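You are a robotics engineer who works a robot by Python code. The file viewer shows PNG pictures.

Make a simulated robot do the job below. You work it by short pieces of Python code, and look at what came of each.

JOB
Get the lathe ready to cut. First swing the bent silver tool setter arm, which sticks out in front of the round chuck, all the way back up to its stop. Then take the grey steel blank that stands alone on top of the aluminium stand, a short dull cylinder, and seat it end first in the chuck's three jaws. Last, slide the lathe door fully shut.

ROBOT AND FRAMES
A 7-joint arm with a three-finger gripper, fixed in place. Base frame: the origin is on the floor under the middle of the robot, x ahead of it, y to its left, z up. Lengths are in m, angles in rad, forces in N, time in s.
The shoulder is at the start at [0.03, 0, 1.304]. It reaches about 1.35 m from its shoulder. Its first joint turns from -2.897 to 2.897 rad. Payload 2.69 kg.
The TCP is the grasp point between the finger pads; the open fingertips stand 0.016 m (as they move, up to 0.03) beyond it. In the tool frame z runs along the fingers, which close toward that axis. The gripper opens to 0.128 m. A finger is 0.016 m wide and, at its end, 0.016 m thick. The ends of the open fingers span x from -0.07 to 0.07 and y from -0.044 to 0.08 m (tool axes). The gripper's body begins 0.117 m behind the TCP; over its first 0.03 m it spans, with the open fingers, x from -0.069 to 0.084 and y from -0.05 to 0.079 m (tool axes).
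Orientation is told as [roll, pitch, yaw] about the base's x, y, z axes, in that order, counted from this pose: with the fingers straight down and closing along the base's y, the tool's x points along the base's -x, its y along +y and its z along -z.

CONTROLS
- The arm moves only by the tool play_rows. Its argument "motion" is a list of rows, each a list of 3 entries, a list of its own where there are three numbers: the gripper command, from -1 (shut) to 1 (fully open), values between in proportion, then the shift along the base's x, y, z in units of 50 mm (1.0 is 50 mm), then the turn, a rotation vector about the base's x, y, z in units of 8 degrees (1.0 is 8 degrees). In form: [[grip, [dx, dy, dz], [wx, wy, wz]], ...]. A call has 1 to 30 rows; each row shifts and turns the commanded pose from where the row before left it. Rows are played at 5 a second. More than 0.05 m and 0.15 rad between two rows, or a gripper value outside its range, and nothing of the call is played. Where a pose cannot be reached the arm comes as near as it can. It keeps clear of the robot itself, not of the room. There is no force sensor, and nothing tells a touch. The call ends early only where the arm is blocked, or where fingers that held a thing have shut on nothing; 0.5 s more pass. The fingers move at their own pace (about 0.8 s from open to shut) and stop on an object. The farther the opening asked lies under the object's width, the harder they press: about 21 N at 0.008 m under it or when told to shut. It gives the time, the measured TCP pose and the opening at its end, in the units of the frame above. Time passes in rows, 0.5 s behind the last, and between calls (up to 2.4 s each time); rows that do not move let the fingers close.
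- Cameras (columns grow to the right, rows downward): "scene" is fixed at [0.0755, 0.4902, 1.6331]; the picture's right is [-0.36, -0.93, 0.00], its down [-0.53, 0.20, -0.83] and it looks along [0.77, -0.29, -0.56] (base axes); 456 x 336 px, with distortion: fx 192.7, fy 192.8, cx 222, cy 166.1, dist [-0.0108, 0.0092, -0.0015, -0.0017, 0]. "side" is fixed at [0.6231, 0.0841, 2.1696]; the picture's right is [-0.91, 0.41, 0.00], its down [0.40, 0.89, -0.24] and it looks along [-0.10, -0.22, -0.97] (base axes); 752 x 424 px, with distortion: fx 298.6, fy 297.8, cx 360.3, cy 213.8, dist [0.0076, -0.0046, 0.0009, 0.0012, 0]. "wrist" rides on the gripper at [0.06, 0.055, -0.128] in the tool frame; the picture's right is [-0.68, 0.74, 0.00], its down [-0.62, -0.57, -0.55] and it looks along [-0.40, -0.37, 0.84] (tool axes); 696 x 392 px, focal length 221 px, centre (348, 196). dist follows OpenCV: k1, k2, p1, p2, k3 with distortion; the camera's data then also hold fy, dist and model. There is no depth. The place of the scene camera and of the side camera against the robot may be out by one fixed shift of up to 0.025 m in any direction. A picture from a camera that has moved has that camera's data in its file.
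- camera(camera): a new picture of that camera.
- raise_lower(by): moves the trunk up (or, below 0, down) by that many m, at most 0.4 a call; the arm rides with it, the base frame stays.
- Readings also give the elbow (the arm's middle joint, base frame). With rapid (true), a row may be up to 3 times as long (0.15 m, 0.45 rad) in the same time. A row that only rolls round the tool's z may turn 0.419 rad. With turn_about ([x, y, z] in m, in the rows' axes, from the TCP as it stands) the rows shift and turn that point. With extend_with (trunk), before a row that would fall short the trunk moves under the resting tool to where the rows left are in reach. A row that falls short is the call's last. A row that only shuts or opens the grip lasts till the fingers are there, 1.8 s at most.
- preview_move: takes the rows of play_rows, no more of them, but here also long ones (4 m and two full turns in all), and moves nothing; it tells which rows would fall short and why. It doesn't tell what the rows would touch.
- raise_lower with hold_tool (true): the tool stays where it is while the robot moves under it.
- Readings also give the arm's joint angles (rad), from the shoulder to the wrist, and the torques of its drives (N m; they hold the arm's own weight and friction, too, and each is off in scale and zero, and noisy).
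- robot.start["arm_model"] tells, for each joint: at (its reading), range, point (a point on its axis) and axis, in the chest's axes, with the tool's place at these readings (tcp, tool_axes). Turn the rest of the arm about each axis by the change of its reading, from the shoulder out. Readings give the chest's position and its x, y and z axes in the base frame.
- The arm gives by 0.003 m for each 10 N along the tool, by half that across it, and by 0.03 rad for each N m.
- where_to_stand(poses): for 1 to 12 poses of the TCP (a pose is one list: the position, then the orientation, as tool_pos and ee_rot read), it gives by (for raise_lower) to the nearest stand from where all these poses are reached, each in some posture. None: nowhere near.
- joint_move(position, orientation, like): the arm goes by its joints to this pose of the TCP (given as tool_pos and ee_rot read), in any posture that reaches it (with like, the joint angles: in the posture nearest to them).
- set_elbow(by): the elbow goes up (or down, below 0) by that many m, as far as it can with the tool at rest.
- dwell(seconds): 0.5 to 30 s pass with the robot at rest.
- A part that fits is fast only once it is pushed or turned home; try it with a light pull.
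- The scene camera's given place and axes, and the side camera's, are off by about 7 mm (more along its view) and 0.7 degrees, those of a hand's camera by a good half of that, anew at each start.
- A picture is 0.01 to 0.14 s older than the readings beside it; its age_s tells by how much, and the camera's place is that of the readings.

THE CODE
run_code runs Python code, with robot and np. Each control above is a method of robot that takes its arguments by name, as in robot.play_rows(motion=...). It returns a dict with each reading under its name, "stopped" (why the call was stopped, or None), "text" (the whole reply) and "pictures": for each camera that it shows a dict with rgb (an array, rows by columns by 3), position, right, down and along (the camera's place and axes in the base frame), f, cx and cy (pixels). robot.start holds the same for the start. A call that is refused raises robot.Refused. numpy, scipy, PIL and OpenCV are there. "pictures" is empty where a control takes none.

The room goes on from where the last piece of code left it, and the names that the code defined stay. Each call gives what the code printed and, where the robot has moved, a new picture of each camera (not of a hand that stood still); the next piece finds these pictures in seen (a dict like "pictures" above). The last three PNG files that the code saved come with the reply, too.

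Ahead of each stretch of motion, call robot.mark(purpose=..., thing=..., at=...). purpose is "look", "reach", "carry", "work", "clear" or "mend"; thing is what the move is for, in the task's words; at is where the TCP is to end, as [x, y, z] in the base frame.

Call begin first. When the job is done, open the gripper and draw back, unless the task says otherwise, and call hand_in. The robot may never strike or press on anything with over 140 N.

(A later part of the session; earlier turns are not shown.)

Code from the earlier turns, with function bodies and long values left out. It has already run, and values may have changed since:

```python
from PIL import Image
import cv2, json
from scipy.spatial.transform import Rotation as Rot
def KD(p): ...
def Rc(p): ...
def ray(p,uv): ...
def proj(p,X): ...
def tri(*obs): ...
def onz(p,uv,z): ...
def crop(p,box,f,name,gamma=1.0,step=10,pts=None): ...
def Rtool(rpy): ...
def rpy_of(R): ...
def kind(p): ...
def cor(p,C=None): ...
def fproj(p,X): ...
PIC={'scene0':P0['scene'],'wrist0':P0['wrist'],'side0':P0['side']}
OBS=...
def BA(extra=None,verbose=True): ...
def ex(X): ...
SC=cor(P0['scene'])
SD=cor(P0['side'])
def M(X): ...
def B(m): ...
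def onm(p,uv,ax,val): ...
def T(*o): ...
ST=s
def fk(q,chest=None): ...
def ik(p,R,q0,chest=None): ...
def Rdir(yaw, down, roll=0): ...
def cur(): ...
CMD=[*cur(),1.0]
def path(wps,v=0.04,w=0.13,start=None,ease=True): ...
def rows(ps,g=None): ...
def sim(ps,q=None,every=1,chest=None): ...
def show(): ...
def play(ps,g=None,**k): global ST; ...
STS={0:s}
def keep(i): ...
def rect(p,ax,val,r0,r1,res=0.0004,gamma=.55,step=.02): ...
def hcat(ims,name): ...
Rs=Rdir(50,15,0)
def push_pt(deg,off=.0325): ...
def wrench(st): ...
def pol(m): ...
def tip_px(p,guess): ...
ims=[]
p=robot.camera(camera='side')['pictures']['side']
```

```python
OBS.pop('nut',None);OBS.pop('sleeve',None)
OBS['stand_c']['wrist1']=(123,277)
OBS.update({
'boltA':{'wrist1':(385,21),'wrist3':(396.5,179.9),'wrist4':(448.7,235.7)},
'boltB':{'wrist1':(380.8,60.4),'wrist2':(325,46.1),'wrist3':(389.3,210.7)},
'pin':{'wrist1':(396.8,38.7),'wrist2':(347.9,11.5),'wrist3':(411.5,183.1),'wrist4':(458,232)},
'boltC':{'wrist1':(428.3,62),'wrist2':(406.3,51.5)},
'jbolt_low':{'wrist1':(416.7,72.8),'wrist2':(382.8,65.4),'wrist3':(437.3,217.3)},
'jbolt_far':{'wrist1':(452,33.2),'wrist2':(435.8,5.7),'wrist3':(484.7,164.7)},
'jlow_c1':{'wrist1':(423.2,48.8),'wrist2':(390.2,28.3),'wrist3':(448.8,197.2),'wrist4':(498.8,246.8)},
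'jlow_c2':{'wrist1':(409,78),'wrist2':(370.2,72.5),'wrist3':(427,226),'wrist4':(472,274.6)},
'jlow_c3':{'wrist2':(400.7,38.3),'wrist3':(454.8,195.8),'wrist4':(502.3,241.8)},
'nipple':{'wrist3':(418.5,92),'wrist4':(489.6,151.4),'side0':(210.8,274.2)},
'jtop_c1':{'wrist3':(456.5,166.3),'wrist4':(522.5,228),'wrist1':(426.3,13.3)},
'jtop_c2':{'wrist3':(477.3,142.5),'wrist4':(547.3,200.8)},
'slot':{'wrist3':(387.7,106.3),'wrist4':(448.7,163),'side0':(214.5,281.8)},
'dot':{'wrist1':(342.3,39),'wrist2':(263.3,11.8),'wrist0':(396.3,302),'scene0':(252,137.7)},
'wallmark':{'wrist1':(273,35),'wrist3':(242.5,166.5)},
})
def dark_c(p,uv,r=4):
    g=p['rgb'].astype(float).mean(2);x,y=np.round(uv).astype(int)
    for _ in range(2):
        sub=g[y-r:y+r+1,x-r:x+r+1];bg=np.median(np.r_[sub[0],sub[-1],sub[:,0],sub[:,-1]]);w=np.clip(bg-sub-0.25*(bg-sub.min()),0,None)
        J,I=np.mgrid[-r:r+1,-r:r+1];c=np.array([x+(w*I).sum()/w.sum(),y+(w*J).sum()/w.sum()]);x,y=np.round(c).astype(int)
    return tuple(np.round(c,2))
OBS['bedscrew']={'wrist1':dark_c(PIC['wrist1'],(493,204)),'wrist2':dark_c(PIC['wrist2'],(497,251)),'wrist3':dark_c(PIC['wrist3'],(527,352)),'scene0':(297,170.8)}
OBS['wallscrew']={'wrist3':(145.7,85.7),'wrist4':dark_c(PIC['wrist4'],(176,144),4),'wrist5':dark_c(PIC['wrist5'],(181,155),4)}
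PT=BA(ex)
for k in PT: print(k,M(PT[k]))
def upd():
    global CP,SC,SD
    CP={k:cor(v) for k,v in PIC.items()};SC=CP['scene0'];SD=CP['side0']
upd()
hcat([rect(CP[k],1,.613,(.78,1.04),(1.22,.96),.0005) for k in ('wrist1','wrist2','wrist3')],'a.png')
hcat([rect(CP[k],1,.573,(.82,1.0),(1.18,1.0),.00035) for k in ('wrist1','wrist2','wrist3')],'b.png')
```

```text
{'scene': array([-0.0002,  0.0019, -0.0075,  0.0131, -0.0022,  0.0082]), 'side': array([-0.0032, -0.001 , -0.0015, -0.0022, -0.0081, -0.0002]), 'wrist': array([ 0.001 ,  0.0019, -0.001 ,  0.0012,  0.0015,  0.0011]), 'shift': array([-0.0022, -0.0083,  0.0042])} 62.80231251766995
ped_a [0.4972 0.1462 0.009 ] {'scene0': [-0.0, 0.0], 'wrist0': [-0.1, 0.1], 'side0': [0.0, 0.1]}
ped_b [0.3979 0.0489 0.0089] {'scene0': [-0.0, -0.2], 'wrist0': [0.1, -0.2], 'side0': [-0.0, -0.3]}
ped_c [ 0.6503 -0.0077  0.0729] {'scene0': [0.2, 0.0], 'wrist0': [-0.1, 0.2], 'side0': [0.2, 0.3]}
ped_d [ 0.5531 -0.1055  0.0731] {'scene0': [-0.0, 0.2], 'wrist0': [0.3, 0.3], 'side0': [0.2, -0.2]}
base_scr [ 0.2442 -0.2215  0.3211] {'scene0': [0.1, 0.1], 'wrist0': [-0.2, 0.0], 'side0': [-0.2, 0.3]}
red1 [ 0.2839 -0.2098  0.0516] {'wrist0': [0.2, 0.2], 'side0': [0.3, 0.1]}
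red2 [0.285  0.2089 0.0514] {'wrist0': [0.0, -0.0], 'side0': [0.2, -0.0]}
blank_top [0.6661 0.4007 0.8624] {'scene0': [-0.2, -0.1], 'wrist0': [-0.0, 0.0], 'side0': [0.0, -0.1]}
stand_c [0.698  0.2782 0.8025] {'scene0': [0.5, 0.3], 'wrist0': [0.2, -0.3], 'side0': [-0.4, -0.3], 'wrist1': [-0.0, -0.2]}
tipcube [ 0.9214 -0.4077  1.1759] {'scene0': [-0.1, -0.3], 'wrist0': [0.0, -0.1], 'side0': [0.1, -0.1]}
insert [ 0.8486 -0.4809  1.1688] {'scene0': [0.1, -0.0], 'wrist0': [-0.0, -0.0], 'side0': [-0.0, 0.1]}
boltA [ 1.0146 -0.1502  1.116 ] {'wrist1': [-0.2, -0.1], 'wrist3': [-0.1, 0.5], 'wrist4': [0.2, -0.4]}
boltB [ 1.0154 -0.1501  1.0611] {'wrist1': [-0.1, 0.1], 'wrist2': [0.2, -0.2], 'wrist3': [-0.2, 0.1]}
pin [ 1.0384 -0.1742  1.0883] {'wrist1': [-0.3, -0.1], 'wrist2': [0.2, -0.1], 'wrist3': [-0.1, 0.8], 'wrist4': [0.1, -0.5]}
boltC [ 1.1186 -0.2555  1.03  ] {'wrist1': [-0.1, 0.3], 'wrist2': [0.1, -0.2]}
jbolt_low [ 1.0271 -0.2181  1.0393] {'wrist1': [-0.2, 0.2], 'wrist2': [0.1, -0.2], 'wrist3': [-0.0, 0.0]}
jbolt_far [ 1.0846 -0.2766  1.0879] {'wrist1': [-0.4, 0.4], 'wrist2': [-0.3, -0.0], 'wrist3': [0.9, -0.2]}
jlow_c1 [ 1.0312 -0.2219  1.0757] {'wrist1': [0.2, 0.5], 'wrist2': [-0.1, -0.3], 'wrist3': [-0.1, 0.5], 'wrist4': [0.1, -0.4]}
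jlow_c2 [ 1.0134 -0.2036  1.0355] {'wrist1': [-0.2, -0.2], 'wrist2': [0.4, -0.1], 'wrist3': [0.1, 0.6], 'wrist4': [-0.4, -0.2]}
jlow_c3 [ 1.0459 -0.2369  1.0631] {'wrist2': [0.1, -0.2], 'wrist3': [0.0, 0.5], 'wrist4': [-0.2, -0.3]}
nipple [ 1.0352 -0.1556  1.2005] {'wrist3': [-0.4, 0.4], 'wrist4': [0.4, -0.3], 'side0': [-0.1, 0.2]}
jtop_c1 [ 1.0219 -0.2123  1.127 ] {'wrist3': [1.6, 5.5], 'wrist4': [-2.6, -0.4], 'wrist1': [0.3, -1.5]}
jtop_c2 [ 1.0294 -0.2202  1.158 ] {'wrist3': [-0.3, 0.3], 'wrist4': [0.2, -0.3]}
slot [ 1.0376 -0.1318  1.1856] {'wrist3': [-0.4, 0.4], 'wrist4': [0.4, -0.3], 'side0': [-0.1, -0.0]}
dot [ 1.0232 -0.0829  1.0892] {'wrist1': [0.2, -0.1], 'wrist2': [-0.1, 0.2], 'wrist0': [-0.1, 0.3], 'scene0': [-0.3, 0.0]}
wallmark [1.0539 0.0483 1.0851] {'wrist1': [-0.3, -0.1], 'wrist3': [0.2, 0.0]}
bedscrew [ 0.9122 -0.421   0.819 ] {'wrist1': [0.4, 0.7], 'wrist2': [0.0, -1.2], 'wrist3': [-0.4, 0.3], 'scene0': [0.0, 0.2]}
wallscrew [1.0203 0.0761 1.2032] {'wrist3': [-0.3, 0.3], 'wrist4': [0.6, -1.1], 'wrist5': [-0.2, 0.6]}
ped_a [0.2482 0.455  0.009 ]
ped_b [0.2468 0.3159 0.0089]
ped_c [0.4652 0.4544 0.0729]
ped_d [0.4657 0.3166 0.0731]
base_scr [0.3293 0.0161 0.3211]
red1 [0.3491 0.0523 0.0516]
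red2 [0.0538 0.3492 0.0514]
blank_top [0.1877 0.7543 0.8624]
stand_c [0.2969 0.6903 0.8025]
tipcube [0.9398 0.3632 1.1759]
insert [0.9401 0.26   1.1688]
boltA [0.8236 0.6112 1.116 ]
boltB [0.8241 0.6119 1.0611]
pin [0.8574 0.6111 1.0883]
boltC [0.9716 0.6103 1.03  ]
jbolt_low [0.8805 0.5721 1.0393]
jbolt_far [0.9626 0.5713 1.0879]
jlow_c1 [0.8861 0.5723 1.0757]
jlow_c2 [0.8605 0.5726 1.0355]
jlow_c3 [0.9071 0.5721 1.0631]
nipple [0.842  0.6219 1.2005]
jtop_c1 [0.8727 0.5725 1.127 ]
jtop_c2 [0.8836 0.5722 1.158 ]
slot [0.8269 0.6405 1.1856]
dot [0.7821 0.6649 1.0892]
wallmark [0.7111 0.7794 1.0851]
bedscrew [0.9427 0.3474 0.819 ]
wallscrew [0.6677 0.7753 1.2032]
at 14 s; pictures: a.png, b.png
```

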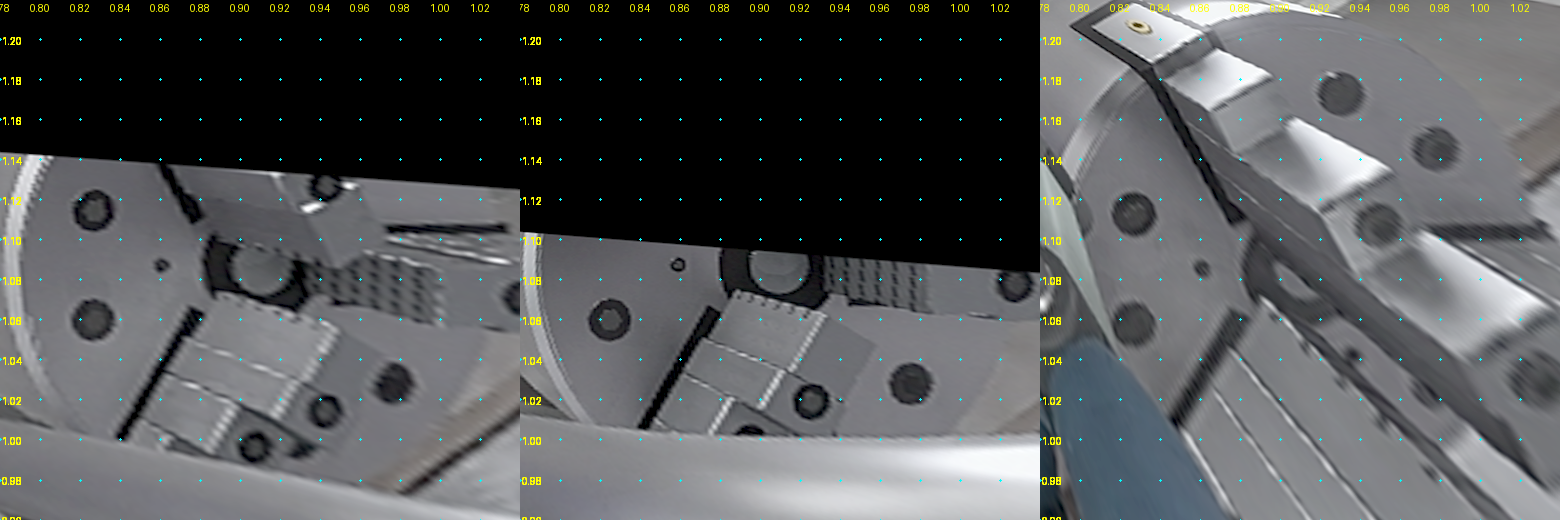

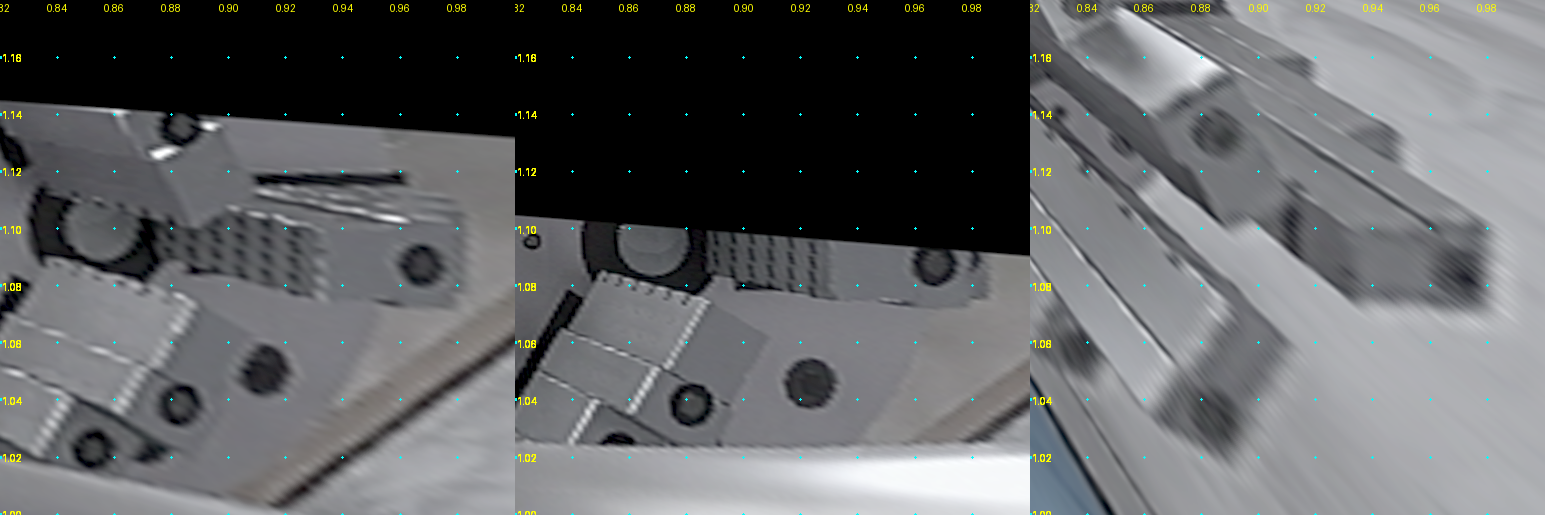

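```python
OBS['jtop_c1'].pop('wrist1')
crop(PIC['side0'],(170,90,270,180),12,'a.png',0.45,step=5)
crop(PIC['scene1'],(315,90,380,150),16,'b.png',0.45,step=5)
crop(PIC['wrist0'],(175,320,280,392),12,'c.png',0.45,step=5)
```

```text
at 14 s; pictures: a.png, b.png, c.png
```

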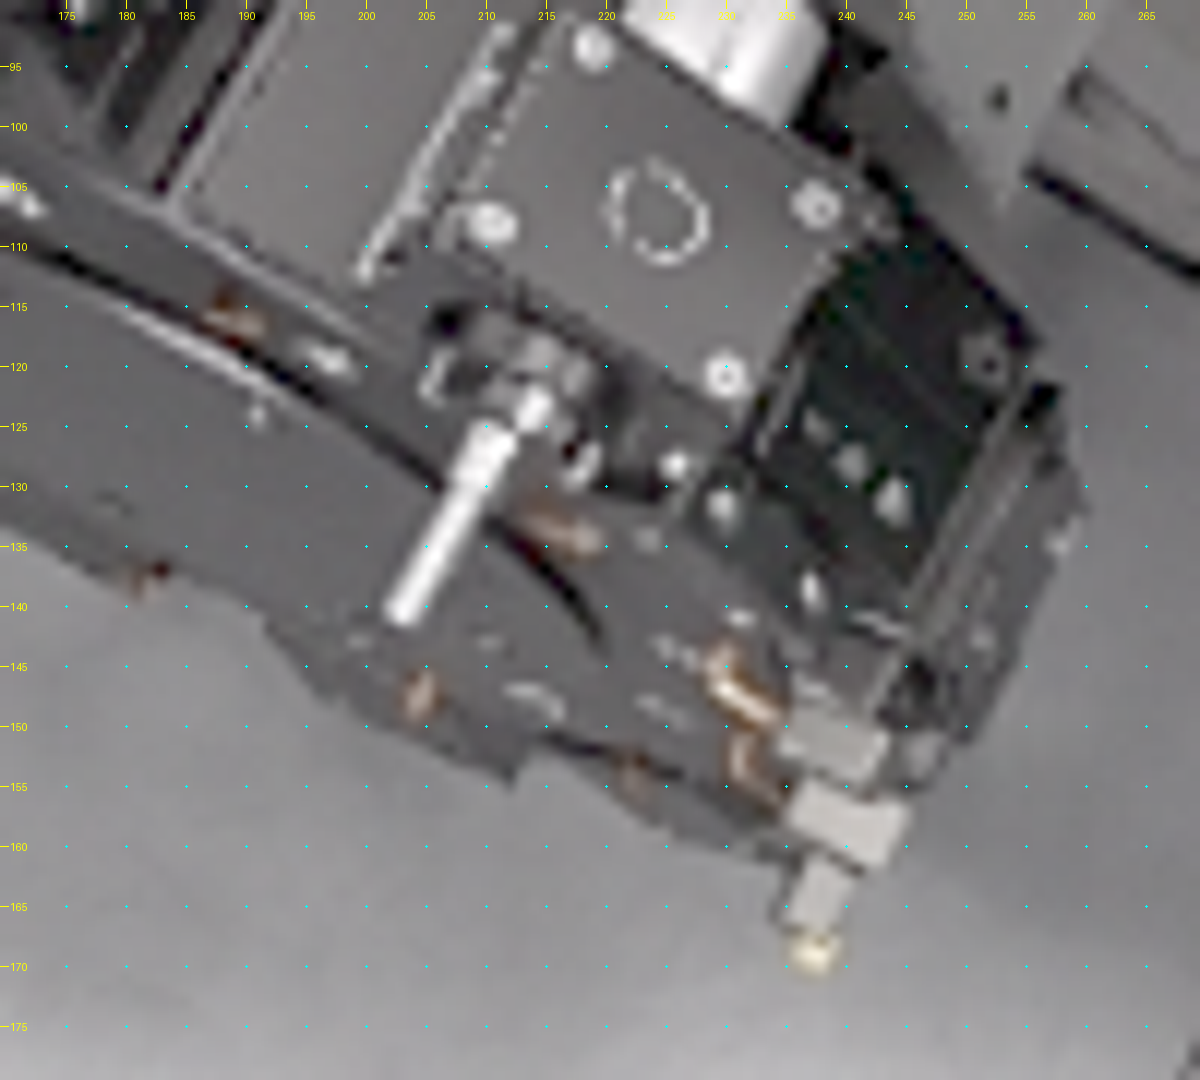

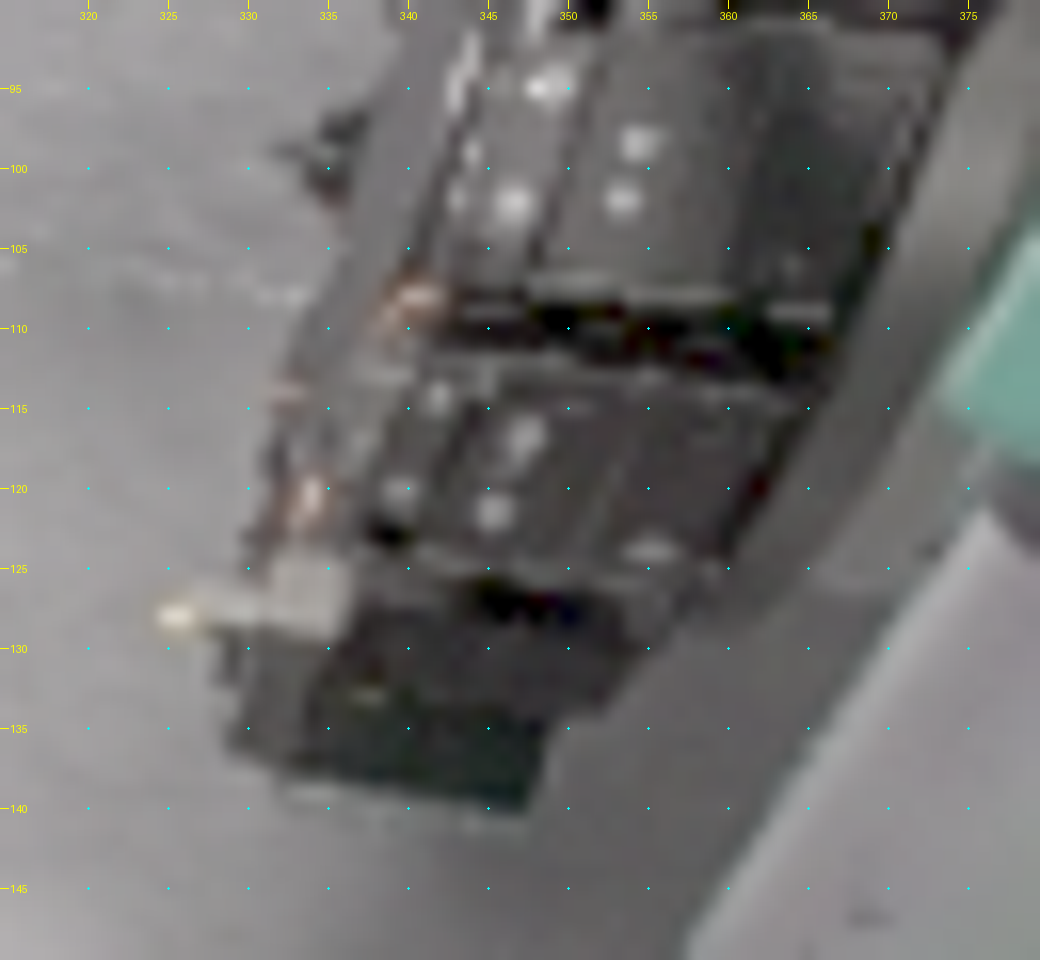

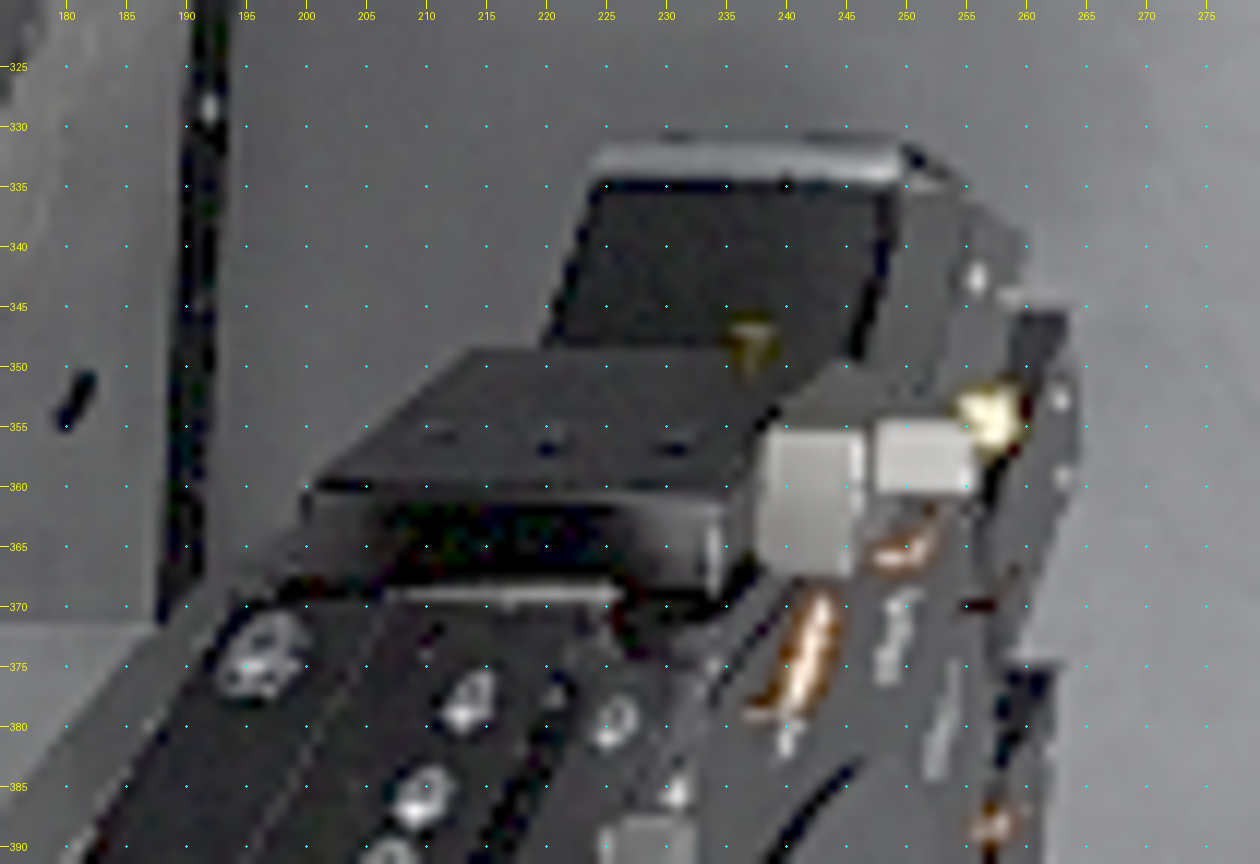

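```python
def jp(i):
    st=STS[i];return fk(np.array(st['joint angles']),np.array(st['chest position']))
crop(PIC['scene0'],(230,0,350,130),8,'a.png',0.7,pts=proj(SC,jp(0)[2][4:]))
crop(PIC['side3'],(255,160,400,285),8,'b.png',0.7,pts=proj(SD,jp(3)[2][3:]))
crop(PIC['side0'],(380,230,520,360),8,'c.png',0.7,pts=proj(SD,jp(0)[2][3:]))
for i,c in ((0,SC),(3,SD),(0,SD)): print(((jp(i)[2][5]-c['position'])@c['along'])/c['f'])
for i in STS: print(i,jp(i)[0]-STS[i]['tool_pos'],Rot.from_matrix(jp(i)[1]@Rtool(STS[i]['ee_rot']).T).as_rotvec())
```

```text
0.0024040647832587895
0.003141191213604164
0.00179587764517459
0 [-0.0001  0.0006  0.0014] [-0.0019  0.0012 -0.001 ]
1 [-0.0008 -0.0005  0.002 ] [-0.     -0.0008  0.0021]
2 [-0.0002 -0.0008 -0.0007] [ 0.     -0.001   0.0008]
3 [-0.0022  0.0005  0.0016] [ 0.0001 -0.0002  0.0004]
4 [-0.0006 -0.0007  0.0008] [ 0.0008  0.0005 -0.0007]
5 [ 0.001  -0.0014 -0.0007] [-0.0017  0.0004  0.0009]
6 [ 0.0014 -0.0027  0.0006] [-0.0033 -0.0024  0.0001]
at 14 s; pictures: a.png, b.png, c.png
```

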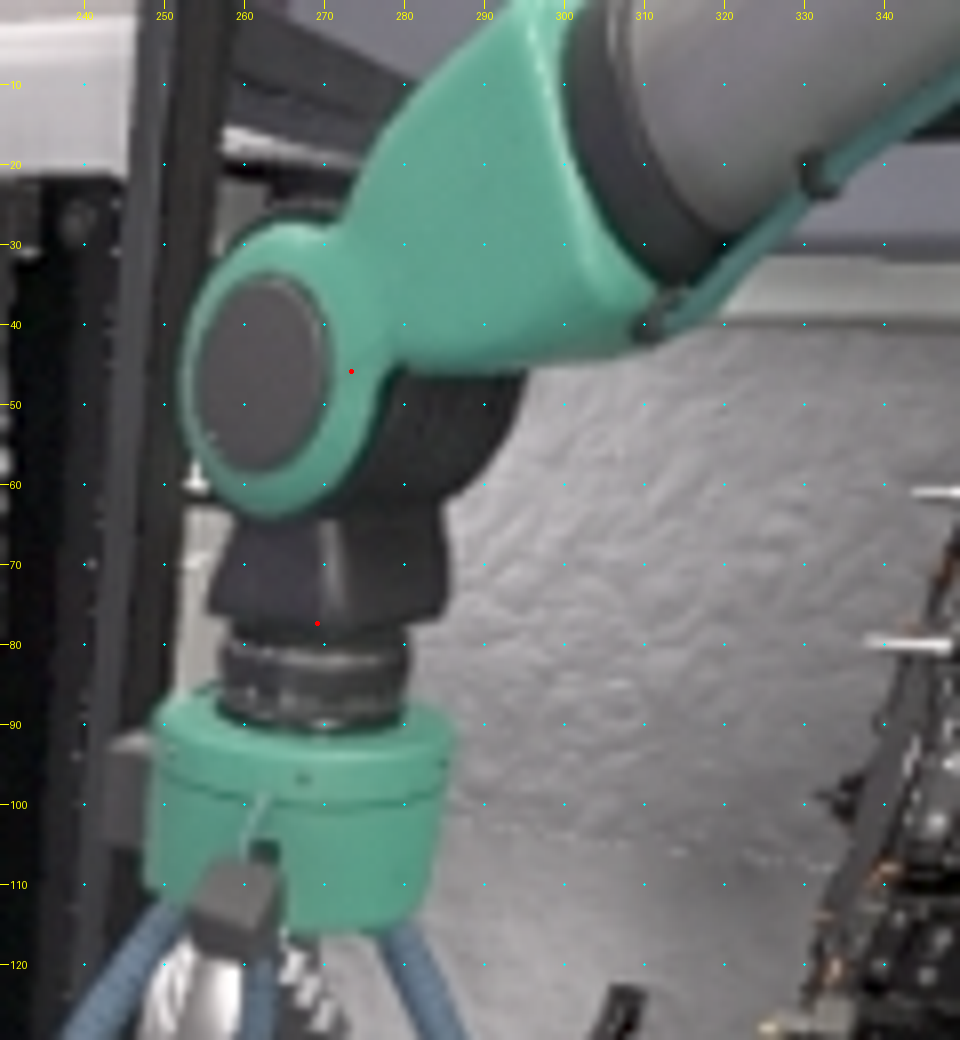

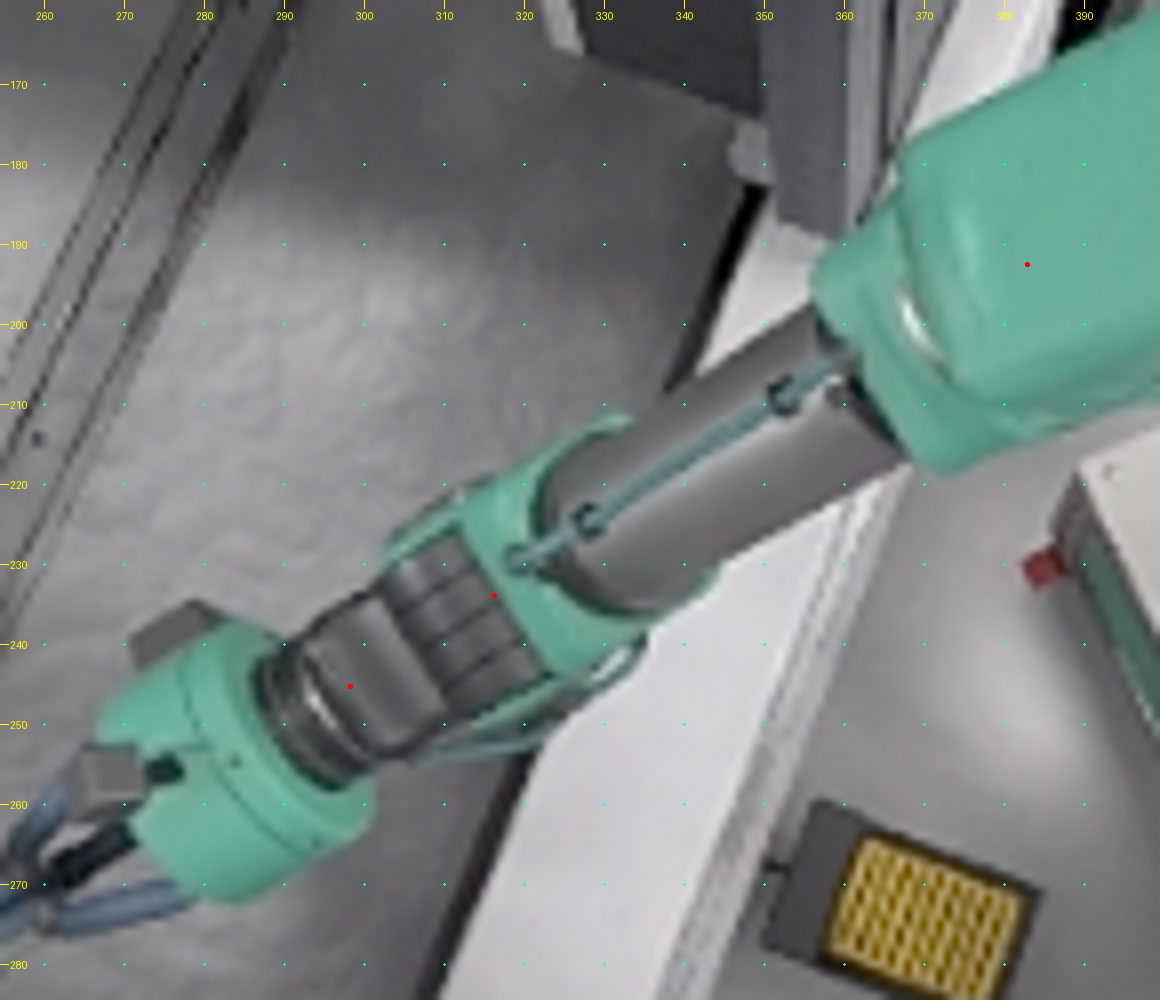

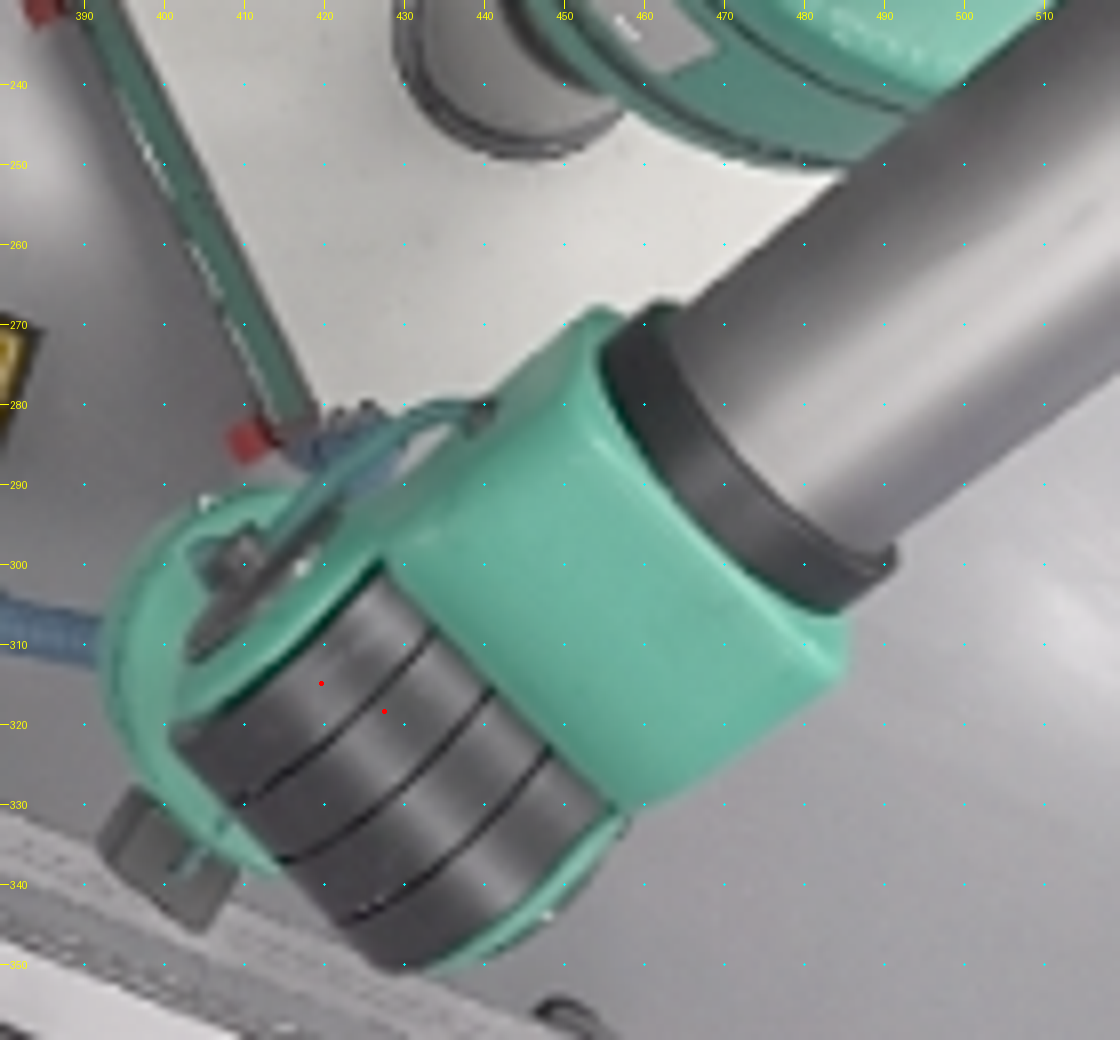

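```python
W=CP['wrist0']
TU={}
for n,o in {'lowblk_L':[(W,(249.5,332)),(SC,(332.3,139.3))],'lowblk_R':[(W,(223.7,332)),(SC,(347.3,141.3))],
 'blk_bot_R':[(W,(213.5,348.7)),(SC,(352.3,134.3)),(SD,(260,131))],'blk_top_R':[(W,(200.5,360.5)),(SC,(357,128)),(SD,(260,131))],
 'blk_bot_R2':[(W,(213.5,348.7)),(SC,(352.3,134.3))],
 'blk_top_L':[(W,(234.5,361.5)),(SD,(250.5,151.3))],'shank':[(W,(255.7,355)),(SD,(243,162))],'shank2':[(W,(246.5,355.5)),(SD,(241.5,155.5))],
 'cop':[(W,(241.7,374.5)),(SD,(231,147)),(SC,(333.8,120.5))],'b1':[(W,(213.5,378)),(SD,(243.7,131)),(SC,(345.3,121.3))],'b1b':[(W,(213.5,378)),(SD,(251.3,142.7)),(SC,(345.3,121.3))]}.items():
    TU[n]=T(*o);print(n,TU[n])
for l in (.2,.22,.24): print(l,onm(W,(249.5,332),1,l),onm(SC,(332.3,139.3),1,l),onm(W,(263,345.5),1,l),onm(SC,(328.7,136.3),1,l))
Rin=Rdir(90,0,-17.5)
for l in (.51,.56):
    q=sim([(B([.9075,l,1.088]),Rin)],q=np.array([.5,.6,.8,1.,1.8,1.3,0]))
    print(M(fk(q)[2]))
hcat([rect(CP[k],2,.8624,(.14,.24),(.80,.70),.00025,1,.01) for k in ('wrist0','wrist1','side0','scene0')],'a.png')
hcat([rect(CP[k],2,.8025,(.14,.24),(.80,.70),.00025,1,.01) for k in ('wrist0','wrist1','side0','scene0')],'b.png')
```

```text
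lowblk_L (array([0.9847, 0.1968, 1.0862]), [[0.0, -0.0], [0.0, -0.0]])
lowblk_R (array([0.9742, 0.116 , 1.094 ]), [[-0.1, 0.4], [-0.1, 0.2]])
blk_bot_R (array([0.9393, 0.1089, 1.1577]), [[-5.5, 0.4], [1.0, 0.1], [-3.2, 4.1]])
blk_top_R (array([0.9138, 0.1109, 1.2016]), [[-2.9, 2.3], [-0.5, 1.0], [-1.0, 0.8]])
blk_bot_R2 (array([0.9793, 0.1049, 1.1412]), [[-0.1, 0.2], [-0.0, 0.1]])
blk_top_L (array([0.9144, 0.1992, 1.1967]), [[-3.9, -0.1], [-1.9, 2.2]])
shank (array([0.9344, 0.2428, 1.1725]), [[-4.9, -0.0], [-2.4, 3.0]])
shank2 (array([0.9529, 0.2152, 1.1671]), [[-3.0, -0.1], [-1.5, 1.8]])
cop (array([0.976 , 0.2167, 1.2089]), [[-1.7, 0.9], [-1.8, 3.5], [1.8, 0.2]])
b1 (array([0.9502, 0.1551, 1.2257]), [[-0.4, 0.8], [-1.8, 4.6], [3.4, -0.1]])
b1b (array([0.9002, 0.1768, 1.2395]), [[-0.3, 0.3], [-0.5, 1.1], [0.7, 0.1]])
0.2 [0.9761 0.2    1.0902] [0.9635 0.2    1.0954] [1.1691 0.2    1.0508] [1.1554 0.2    1.03  ]
0.22 [0.9222 0.22   1.115 ] [0.8308 0.22   1.1528] [1.1023 0.22   1.0781] [1.0025 0.22   1.0943]
0.24 [0.8684 0.24   1.1397] [0.6981 0.24   1.2102] [1.0355 0.24   1.1055] [0.8496 0.24   1.1585]
0 [ 0.55  0.98  0.65  0.67  1.73  1.4  -0.22] tcp [0.908 0.51  1.088] wr [0.91 0.23 1.09] el [0.51 0.13 1.39] 0.0
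[[0.0222 0.0182 1.1267]
 [0.0222 0.0182 1.3047]
 [0.2453 0.0716 1.4574]
 [0.51   0.1349 1.3946]
 [0.6571 0.17   1.3193]
 [0.9074 0.23   1.0881]
 [0.9074 0.3    1.0881]]
0 [ 0.5   1.02  0.62  0.64  1.76  1.35 -0.2 ] tcp [0.907 0.56  1.088] wr [0.91 0.28 1.09] el [0.51 0.16 1.38] 0.0
[[0.0222 0.0182 1.1267]
 [0.0222 0.0182 1.3047]
 [0.2476 0.0849 1.4485]
 [0.5083 0.1619 1.3842]
 [0.655  0.2053 1.3127]
 [0.9074 0.28   1.0881]
 [0.9074 0.35   1.0881]]
at 14 s; pictures: a.png, b.png
```

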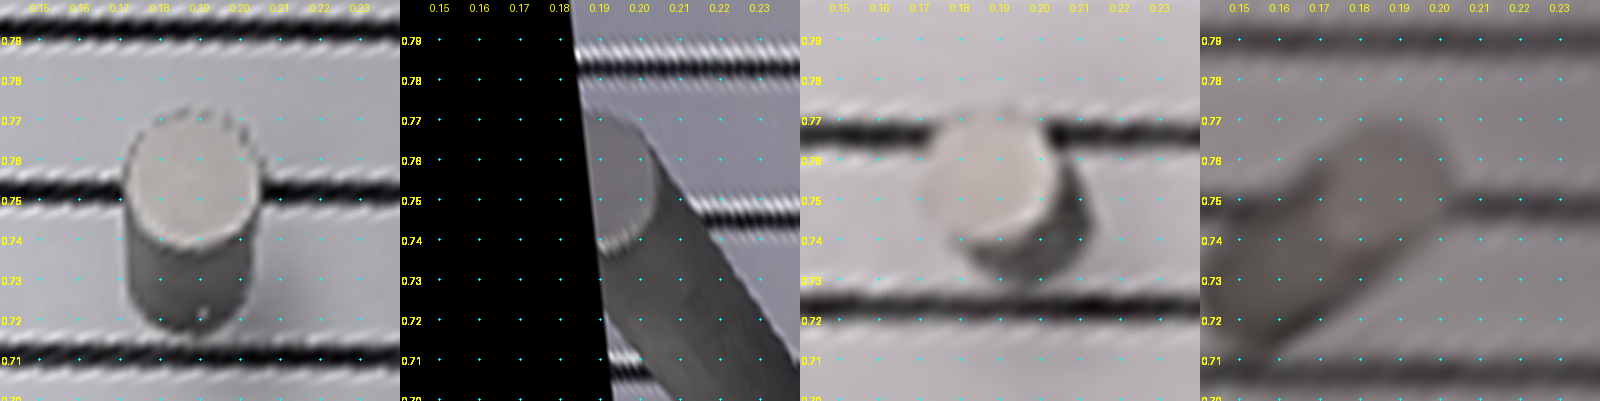

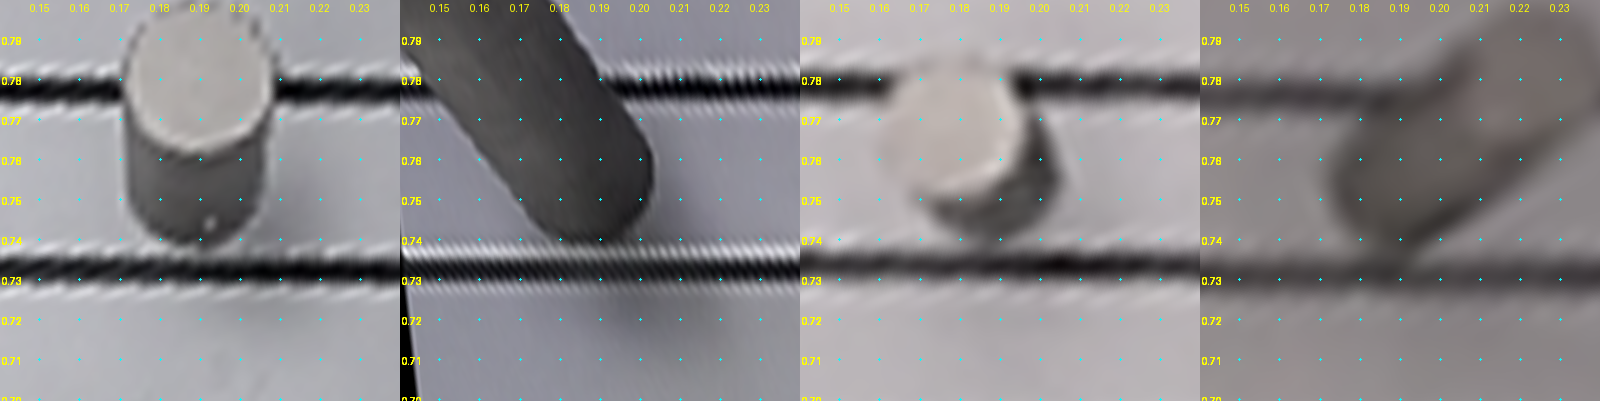

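```python
BL=np.array([.188,.755,.8624]);Rg=Rdir(130,90,0)
ps1=path([(B([.735,.655,1.193]),Rdir(51,15,0)),(B([.68,.54,1.2]),Rdir(58,16,0))],v=.04)
q=sim(ps1,every=2)
ps2=path([(B([.43,.53,1.15]),Rdir(85,40,0)),(B([.22,.72,1.0]),Rdir(124,82,0)),(B([.188,.755,.925]),Rg)],v=.045,w=.135,start=ps1[-1])
sim(ps2,q,every=2)
print(robot.preview_move(motion=rows(ps1+ps2))['text'])
```

```text
0 [ 0.09  0.32  0.83  1.32  2.84  0.66 -0.55] tcp [0.741 0.678 1.193] wr [0.57 0.47 1.27] el [0.3  0.25 1.64] 0.0
2 [ 0.17  0.23  0.86  1.44  2.68  0.74 -0.47] tcp [0.72  0.614 1.194] wr [0.56 0.4  1.27] el [0.29 0.21 1.66] 0.0
4 [ 0.25  0.15  0.88  1.56  2.51  0.81 -0.41] tcp [0.689 0.554 1.199] wr [0.54 0.33 1.28] el [0.28 0.17 1.68] 0.0
5 [ 0.27  0.12  0.88  1.59  2.48  0.83 -0.4 ] tcp [0.68 0.54 1.2 ] wr [0.54 0.31 1.28] el [0.27 0.16 1.69] 0.0
0 [ 0.27  0.1   0.88  1.63  2.43  0.82 -0.39] tcp [0.659 0.534 1.198] wr [0.53 0.3  1.28] el [0.26 0.16 1.7 ] 0.0
2 [ 0.26  0.01  0.85  1.78  2.24  0.77 -0.33] tcp [0.576 0.516 1.188] wr [0.48 0.28 1.3 ] el [0.23 0.14 1.73] 0.0
4 [ 0.22 -0.04  0.8   1.9   2.04  0.71 -0.25] tcp [0.492 0.509 1.171] wr [0.43 0.28 1.32] el [0.2  0.13 1.75] 0.0
6 [ 0.1   0.01  0.69  1.95  1.81  0.6  -0.1 ] tcp [0.421 0.538 1.146] wr [0.41 0.33 1.33] el [0.19 0.15 1.76] 0.0
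8 [-0.07  0.13  0.56  1.95  1.56  0.44  0.09] tcp [0.364 0.586 1.117] wr [0.37 0.42 1.34] el [0.18 0.2  1.76] 0.0
10 [-0.23  0.33  0.34  1.97  1.13  0.33  0.49] tcp [0.306 0.638 1.081] wr [0.33 0.51 1.33] el [0.18 0.27 1.75] 0.0
12 [-0.38  0.53  0.18  1.9   0.53  0.37  1.04] tcp [0.252 0.689 1.037] wr [0.28 0.62 1.31] el [0.16 0.34 1.72] 0.0
14 [-0.5   0.7   0.14  1.75  0.16  0.5   1.35] tcp [0.209 0.731 0.981] wr [0.22 0.71 1.26] el [0.14 0.41 1.67] 0.0
16 [-0.56  0.82  0.13  1.64 -0.    0.55  1.48] tcp [0.188 0.755 0.925] wr [0.19 0.76 1.21] el [0.12 0.46 1.62] 0.0
every row is in reach
at 14 s; pictures: scene, wrist, side
```

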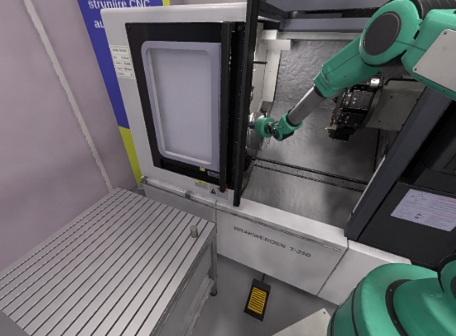

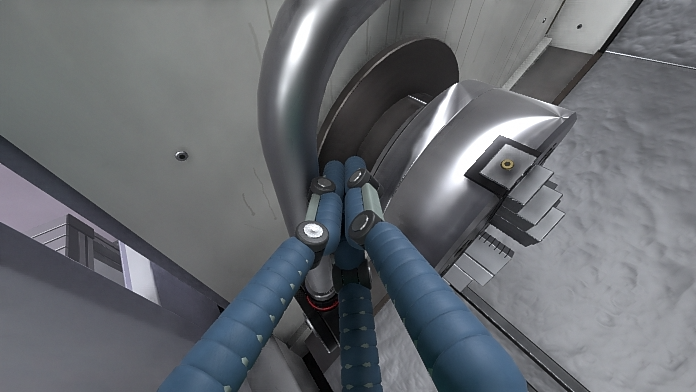

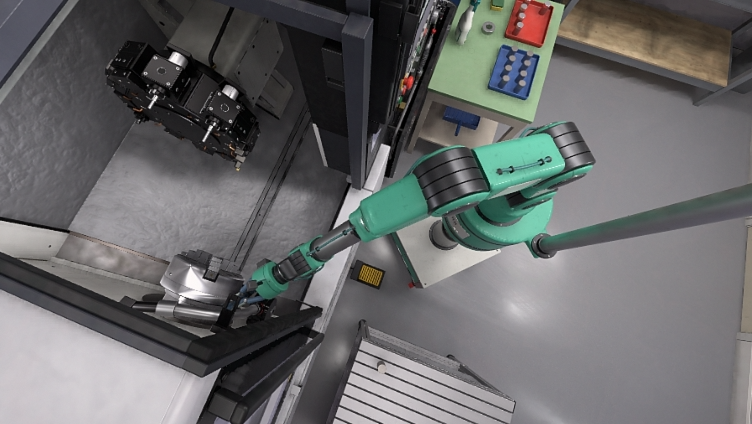

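```python
ps1=path([(B([.745,.65,1.193]),Rdir(51,15,0)),(B([.68,.53,1.2]),Rdir(62,16,0))],v=.042)
robot.mark(purpose='clear',thing='tool setter arm',at=ps1[-1][0].tolist())
play(ps1)
PIC['wrist7']=robot.camera(camera='wrist')['pictures']['wrist'];PIC['side7']=robot.camera(camera='side')['pictures']['side'];STS[7]=ST
df=np.abs(cv2.blur(PIC['side7']['rgb'].astype(float),(3,3))-cv2.blur(PIC['side6']['rgb'].astype(float),(3,3)))[290:325,115:205].mean();print('diff',df)
hcat([Image.fromarray(x['rgb'][280:340,110:215]).resize((735,420),Image.BICUBIC) for x in (PIC['side6'],PIC['side7'])],'a.png')
Image.fromarray(PIC['wrist7']['rgb']).resize((1392,784),Image.LANCZOS).save('b.png')
if df<7 and not ST['stopped']:
    robot.mark(purpose='reach',thing='grey steel blank',at=B([.188,.755,.855]).tolist())
    ps2=path([(B([.43,.53,1.15]),Rdir(93,42,0)),(B([.215,.725,1.0]),Rdir(126,82,0)),(B([.188,.755,.92]),Rg)],v=.045,w=.135)
    play(ps2,np.interp(np.arange(len(ps2)),[0,7,13],[-1,-1,.25]))
```

```text
t 15.5 stopped None M [0.6795 0.5293 1.2012] err [-0.0005 -0.0007  0.0012] rot [0.0022 0.0027 0.0025] gap 0.0024
 q [0.316, 0.133, 0.866, 1.59, 2.325, 0.869, -0.33] tau [-0.65, -47.49, -27.76, -9.91, 0.41, 1.85, 0.01] elbow [0.2816 0.1546 1.6911] chest 1.3043
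diff 0.884538506760729
t 19.4 stopped None M [0.1881 0.756  0.9201] err [0.0001 0.001  0.0001] rot [-0.0042 -0.0015 -0.0049] gap 0.0801
 q [-0.562, 0.789, 0.204, 1.602, -0.003, 0.55, 1.485] tau [-1.03, -64.87, -26.02, -8.44, -0.14, -0.18, -0.01] elbow [0.1223 0.4595 1.6105] chest 1.3043
at 19 s; pictures: scene, wrist, side, a.png, b.png
```

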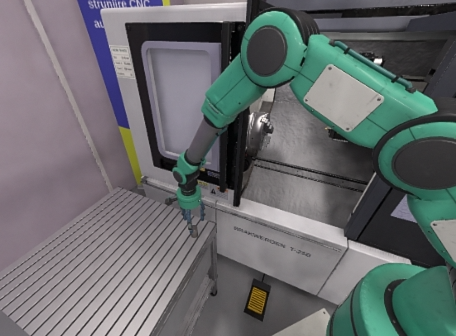

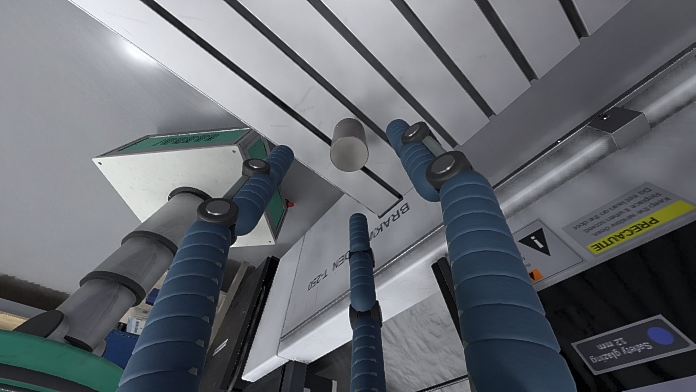

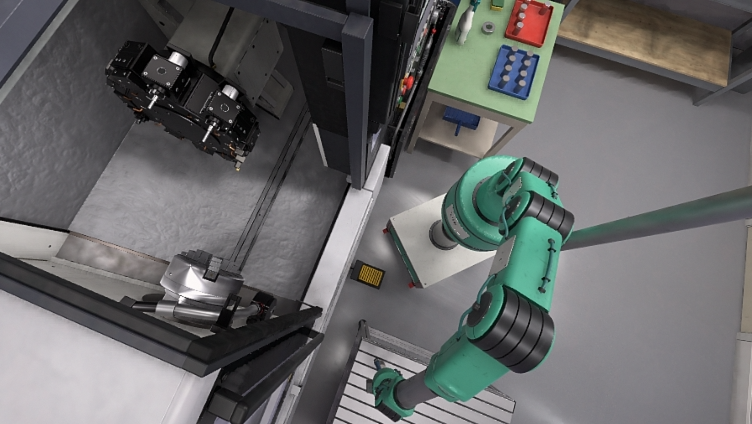

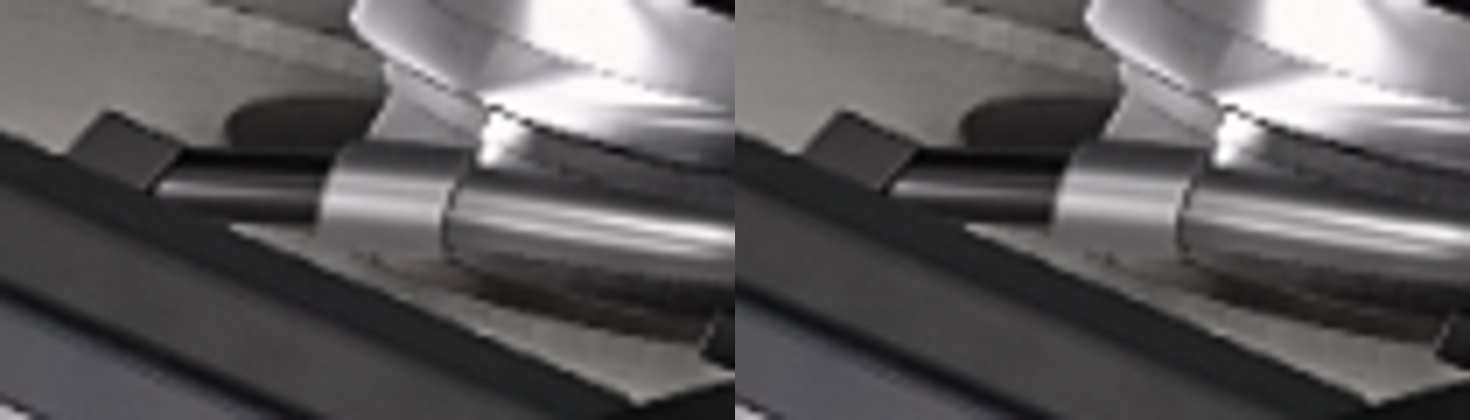

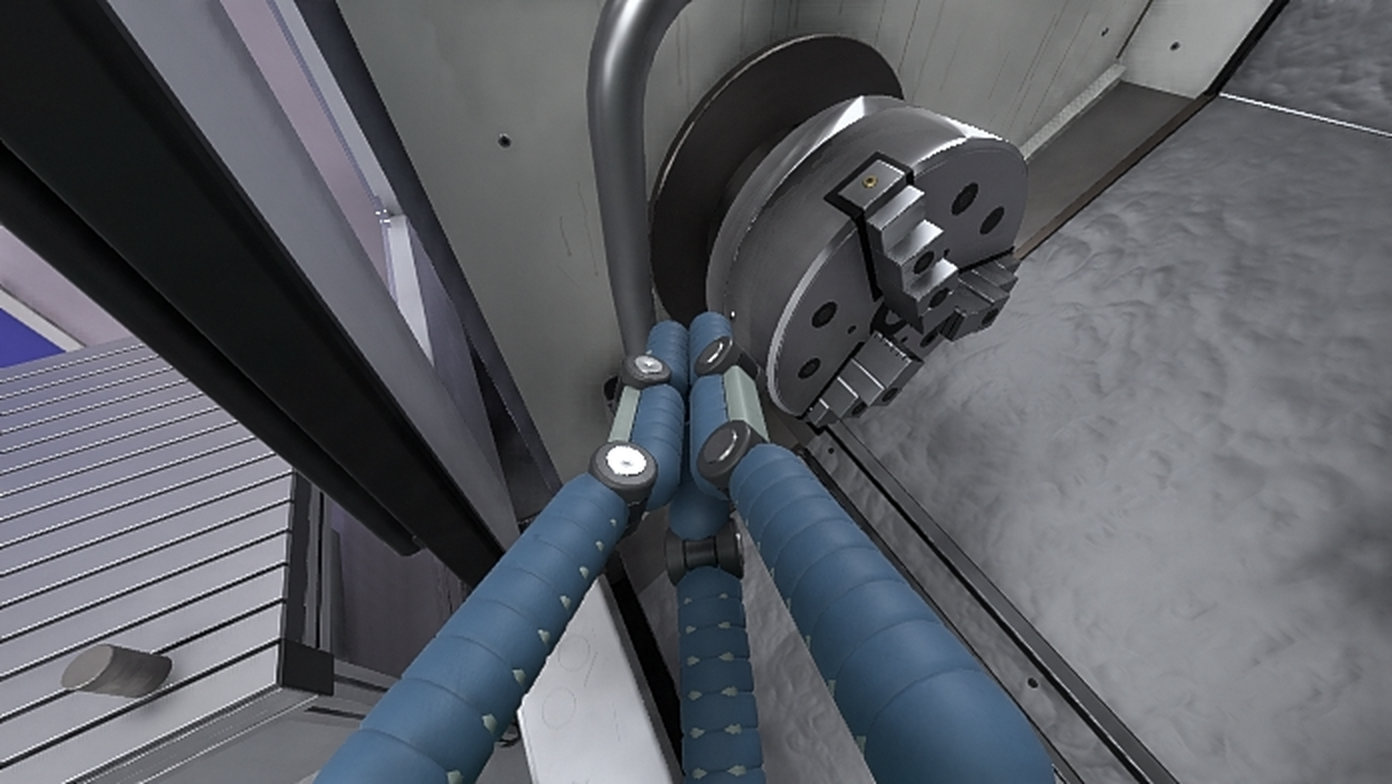

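```python
keep(8);upd()
def circ(c,ax,r,n=24):
    ax=np.array(ax,float);ax/=np.linalg.norm(ax);a=np.cross(ax,[.3,.5,.1]);a/=np.linalg.norm(a);b=np.cross(ax,a);t=np.linspace(0,2*np.pi,n,endpoint=False)
    return np.array(c)+r*(np.outer(np.cos(t),a)+np.outer(np.sin(t),b))
pts=np.r_[circ(B(BL),[0,0,1],.0175),circ(B(BL-[0,0,.06]),[0,0,1],.0175),[PT['stand_c']]]
crop(PIC['wrist8'],(300,100,420,230),8,'a.png',1,pts=proj(CP['wrist8'],pts))
crop(PIC['wrist7'],(20,300,170,365),8,'b.png',1,pts=proj(CP['wrist7'],pts))
hcat([rect(CP[k],2,z,(.15,.23),(.795,.715),.0002,1,.01) for k in ('wrist8','wrist7') for z in (.8624,.8025)],'c.png')
```

```text
at 19 s; pictures: a.png, b.png, c.png
```

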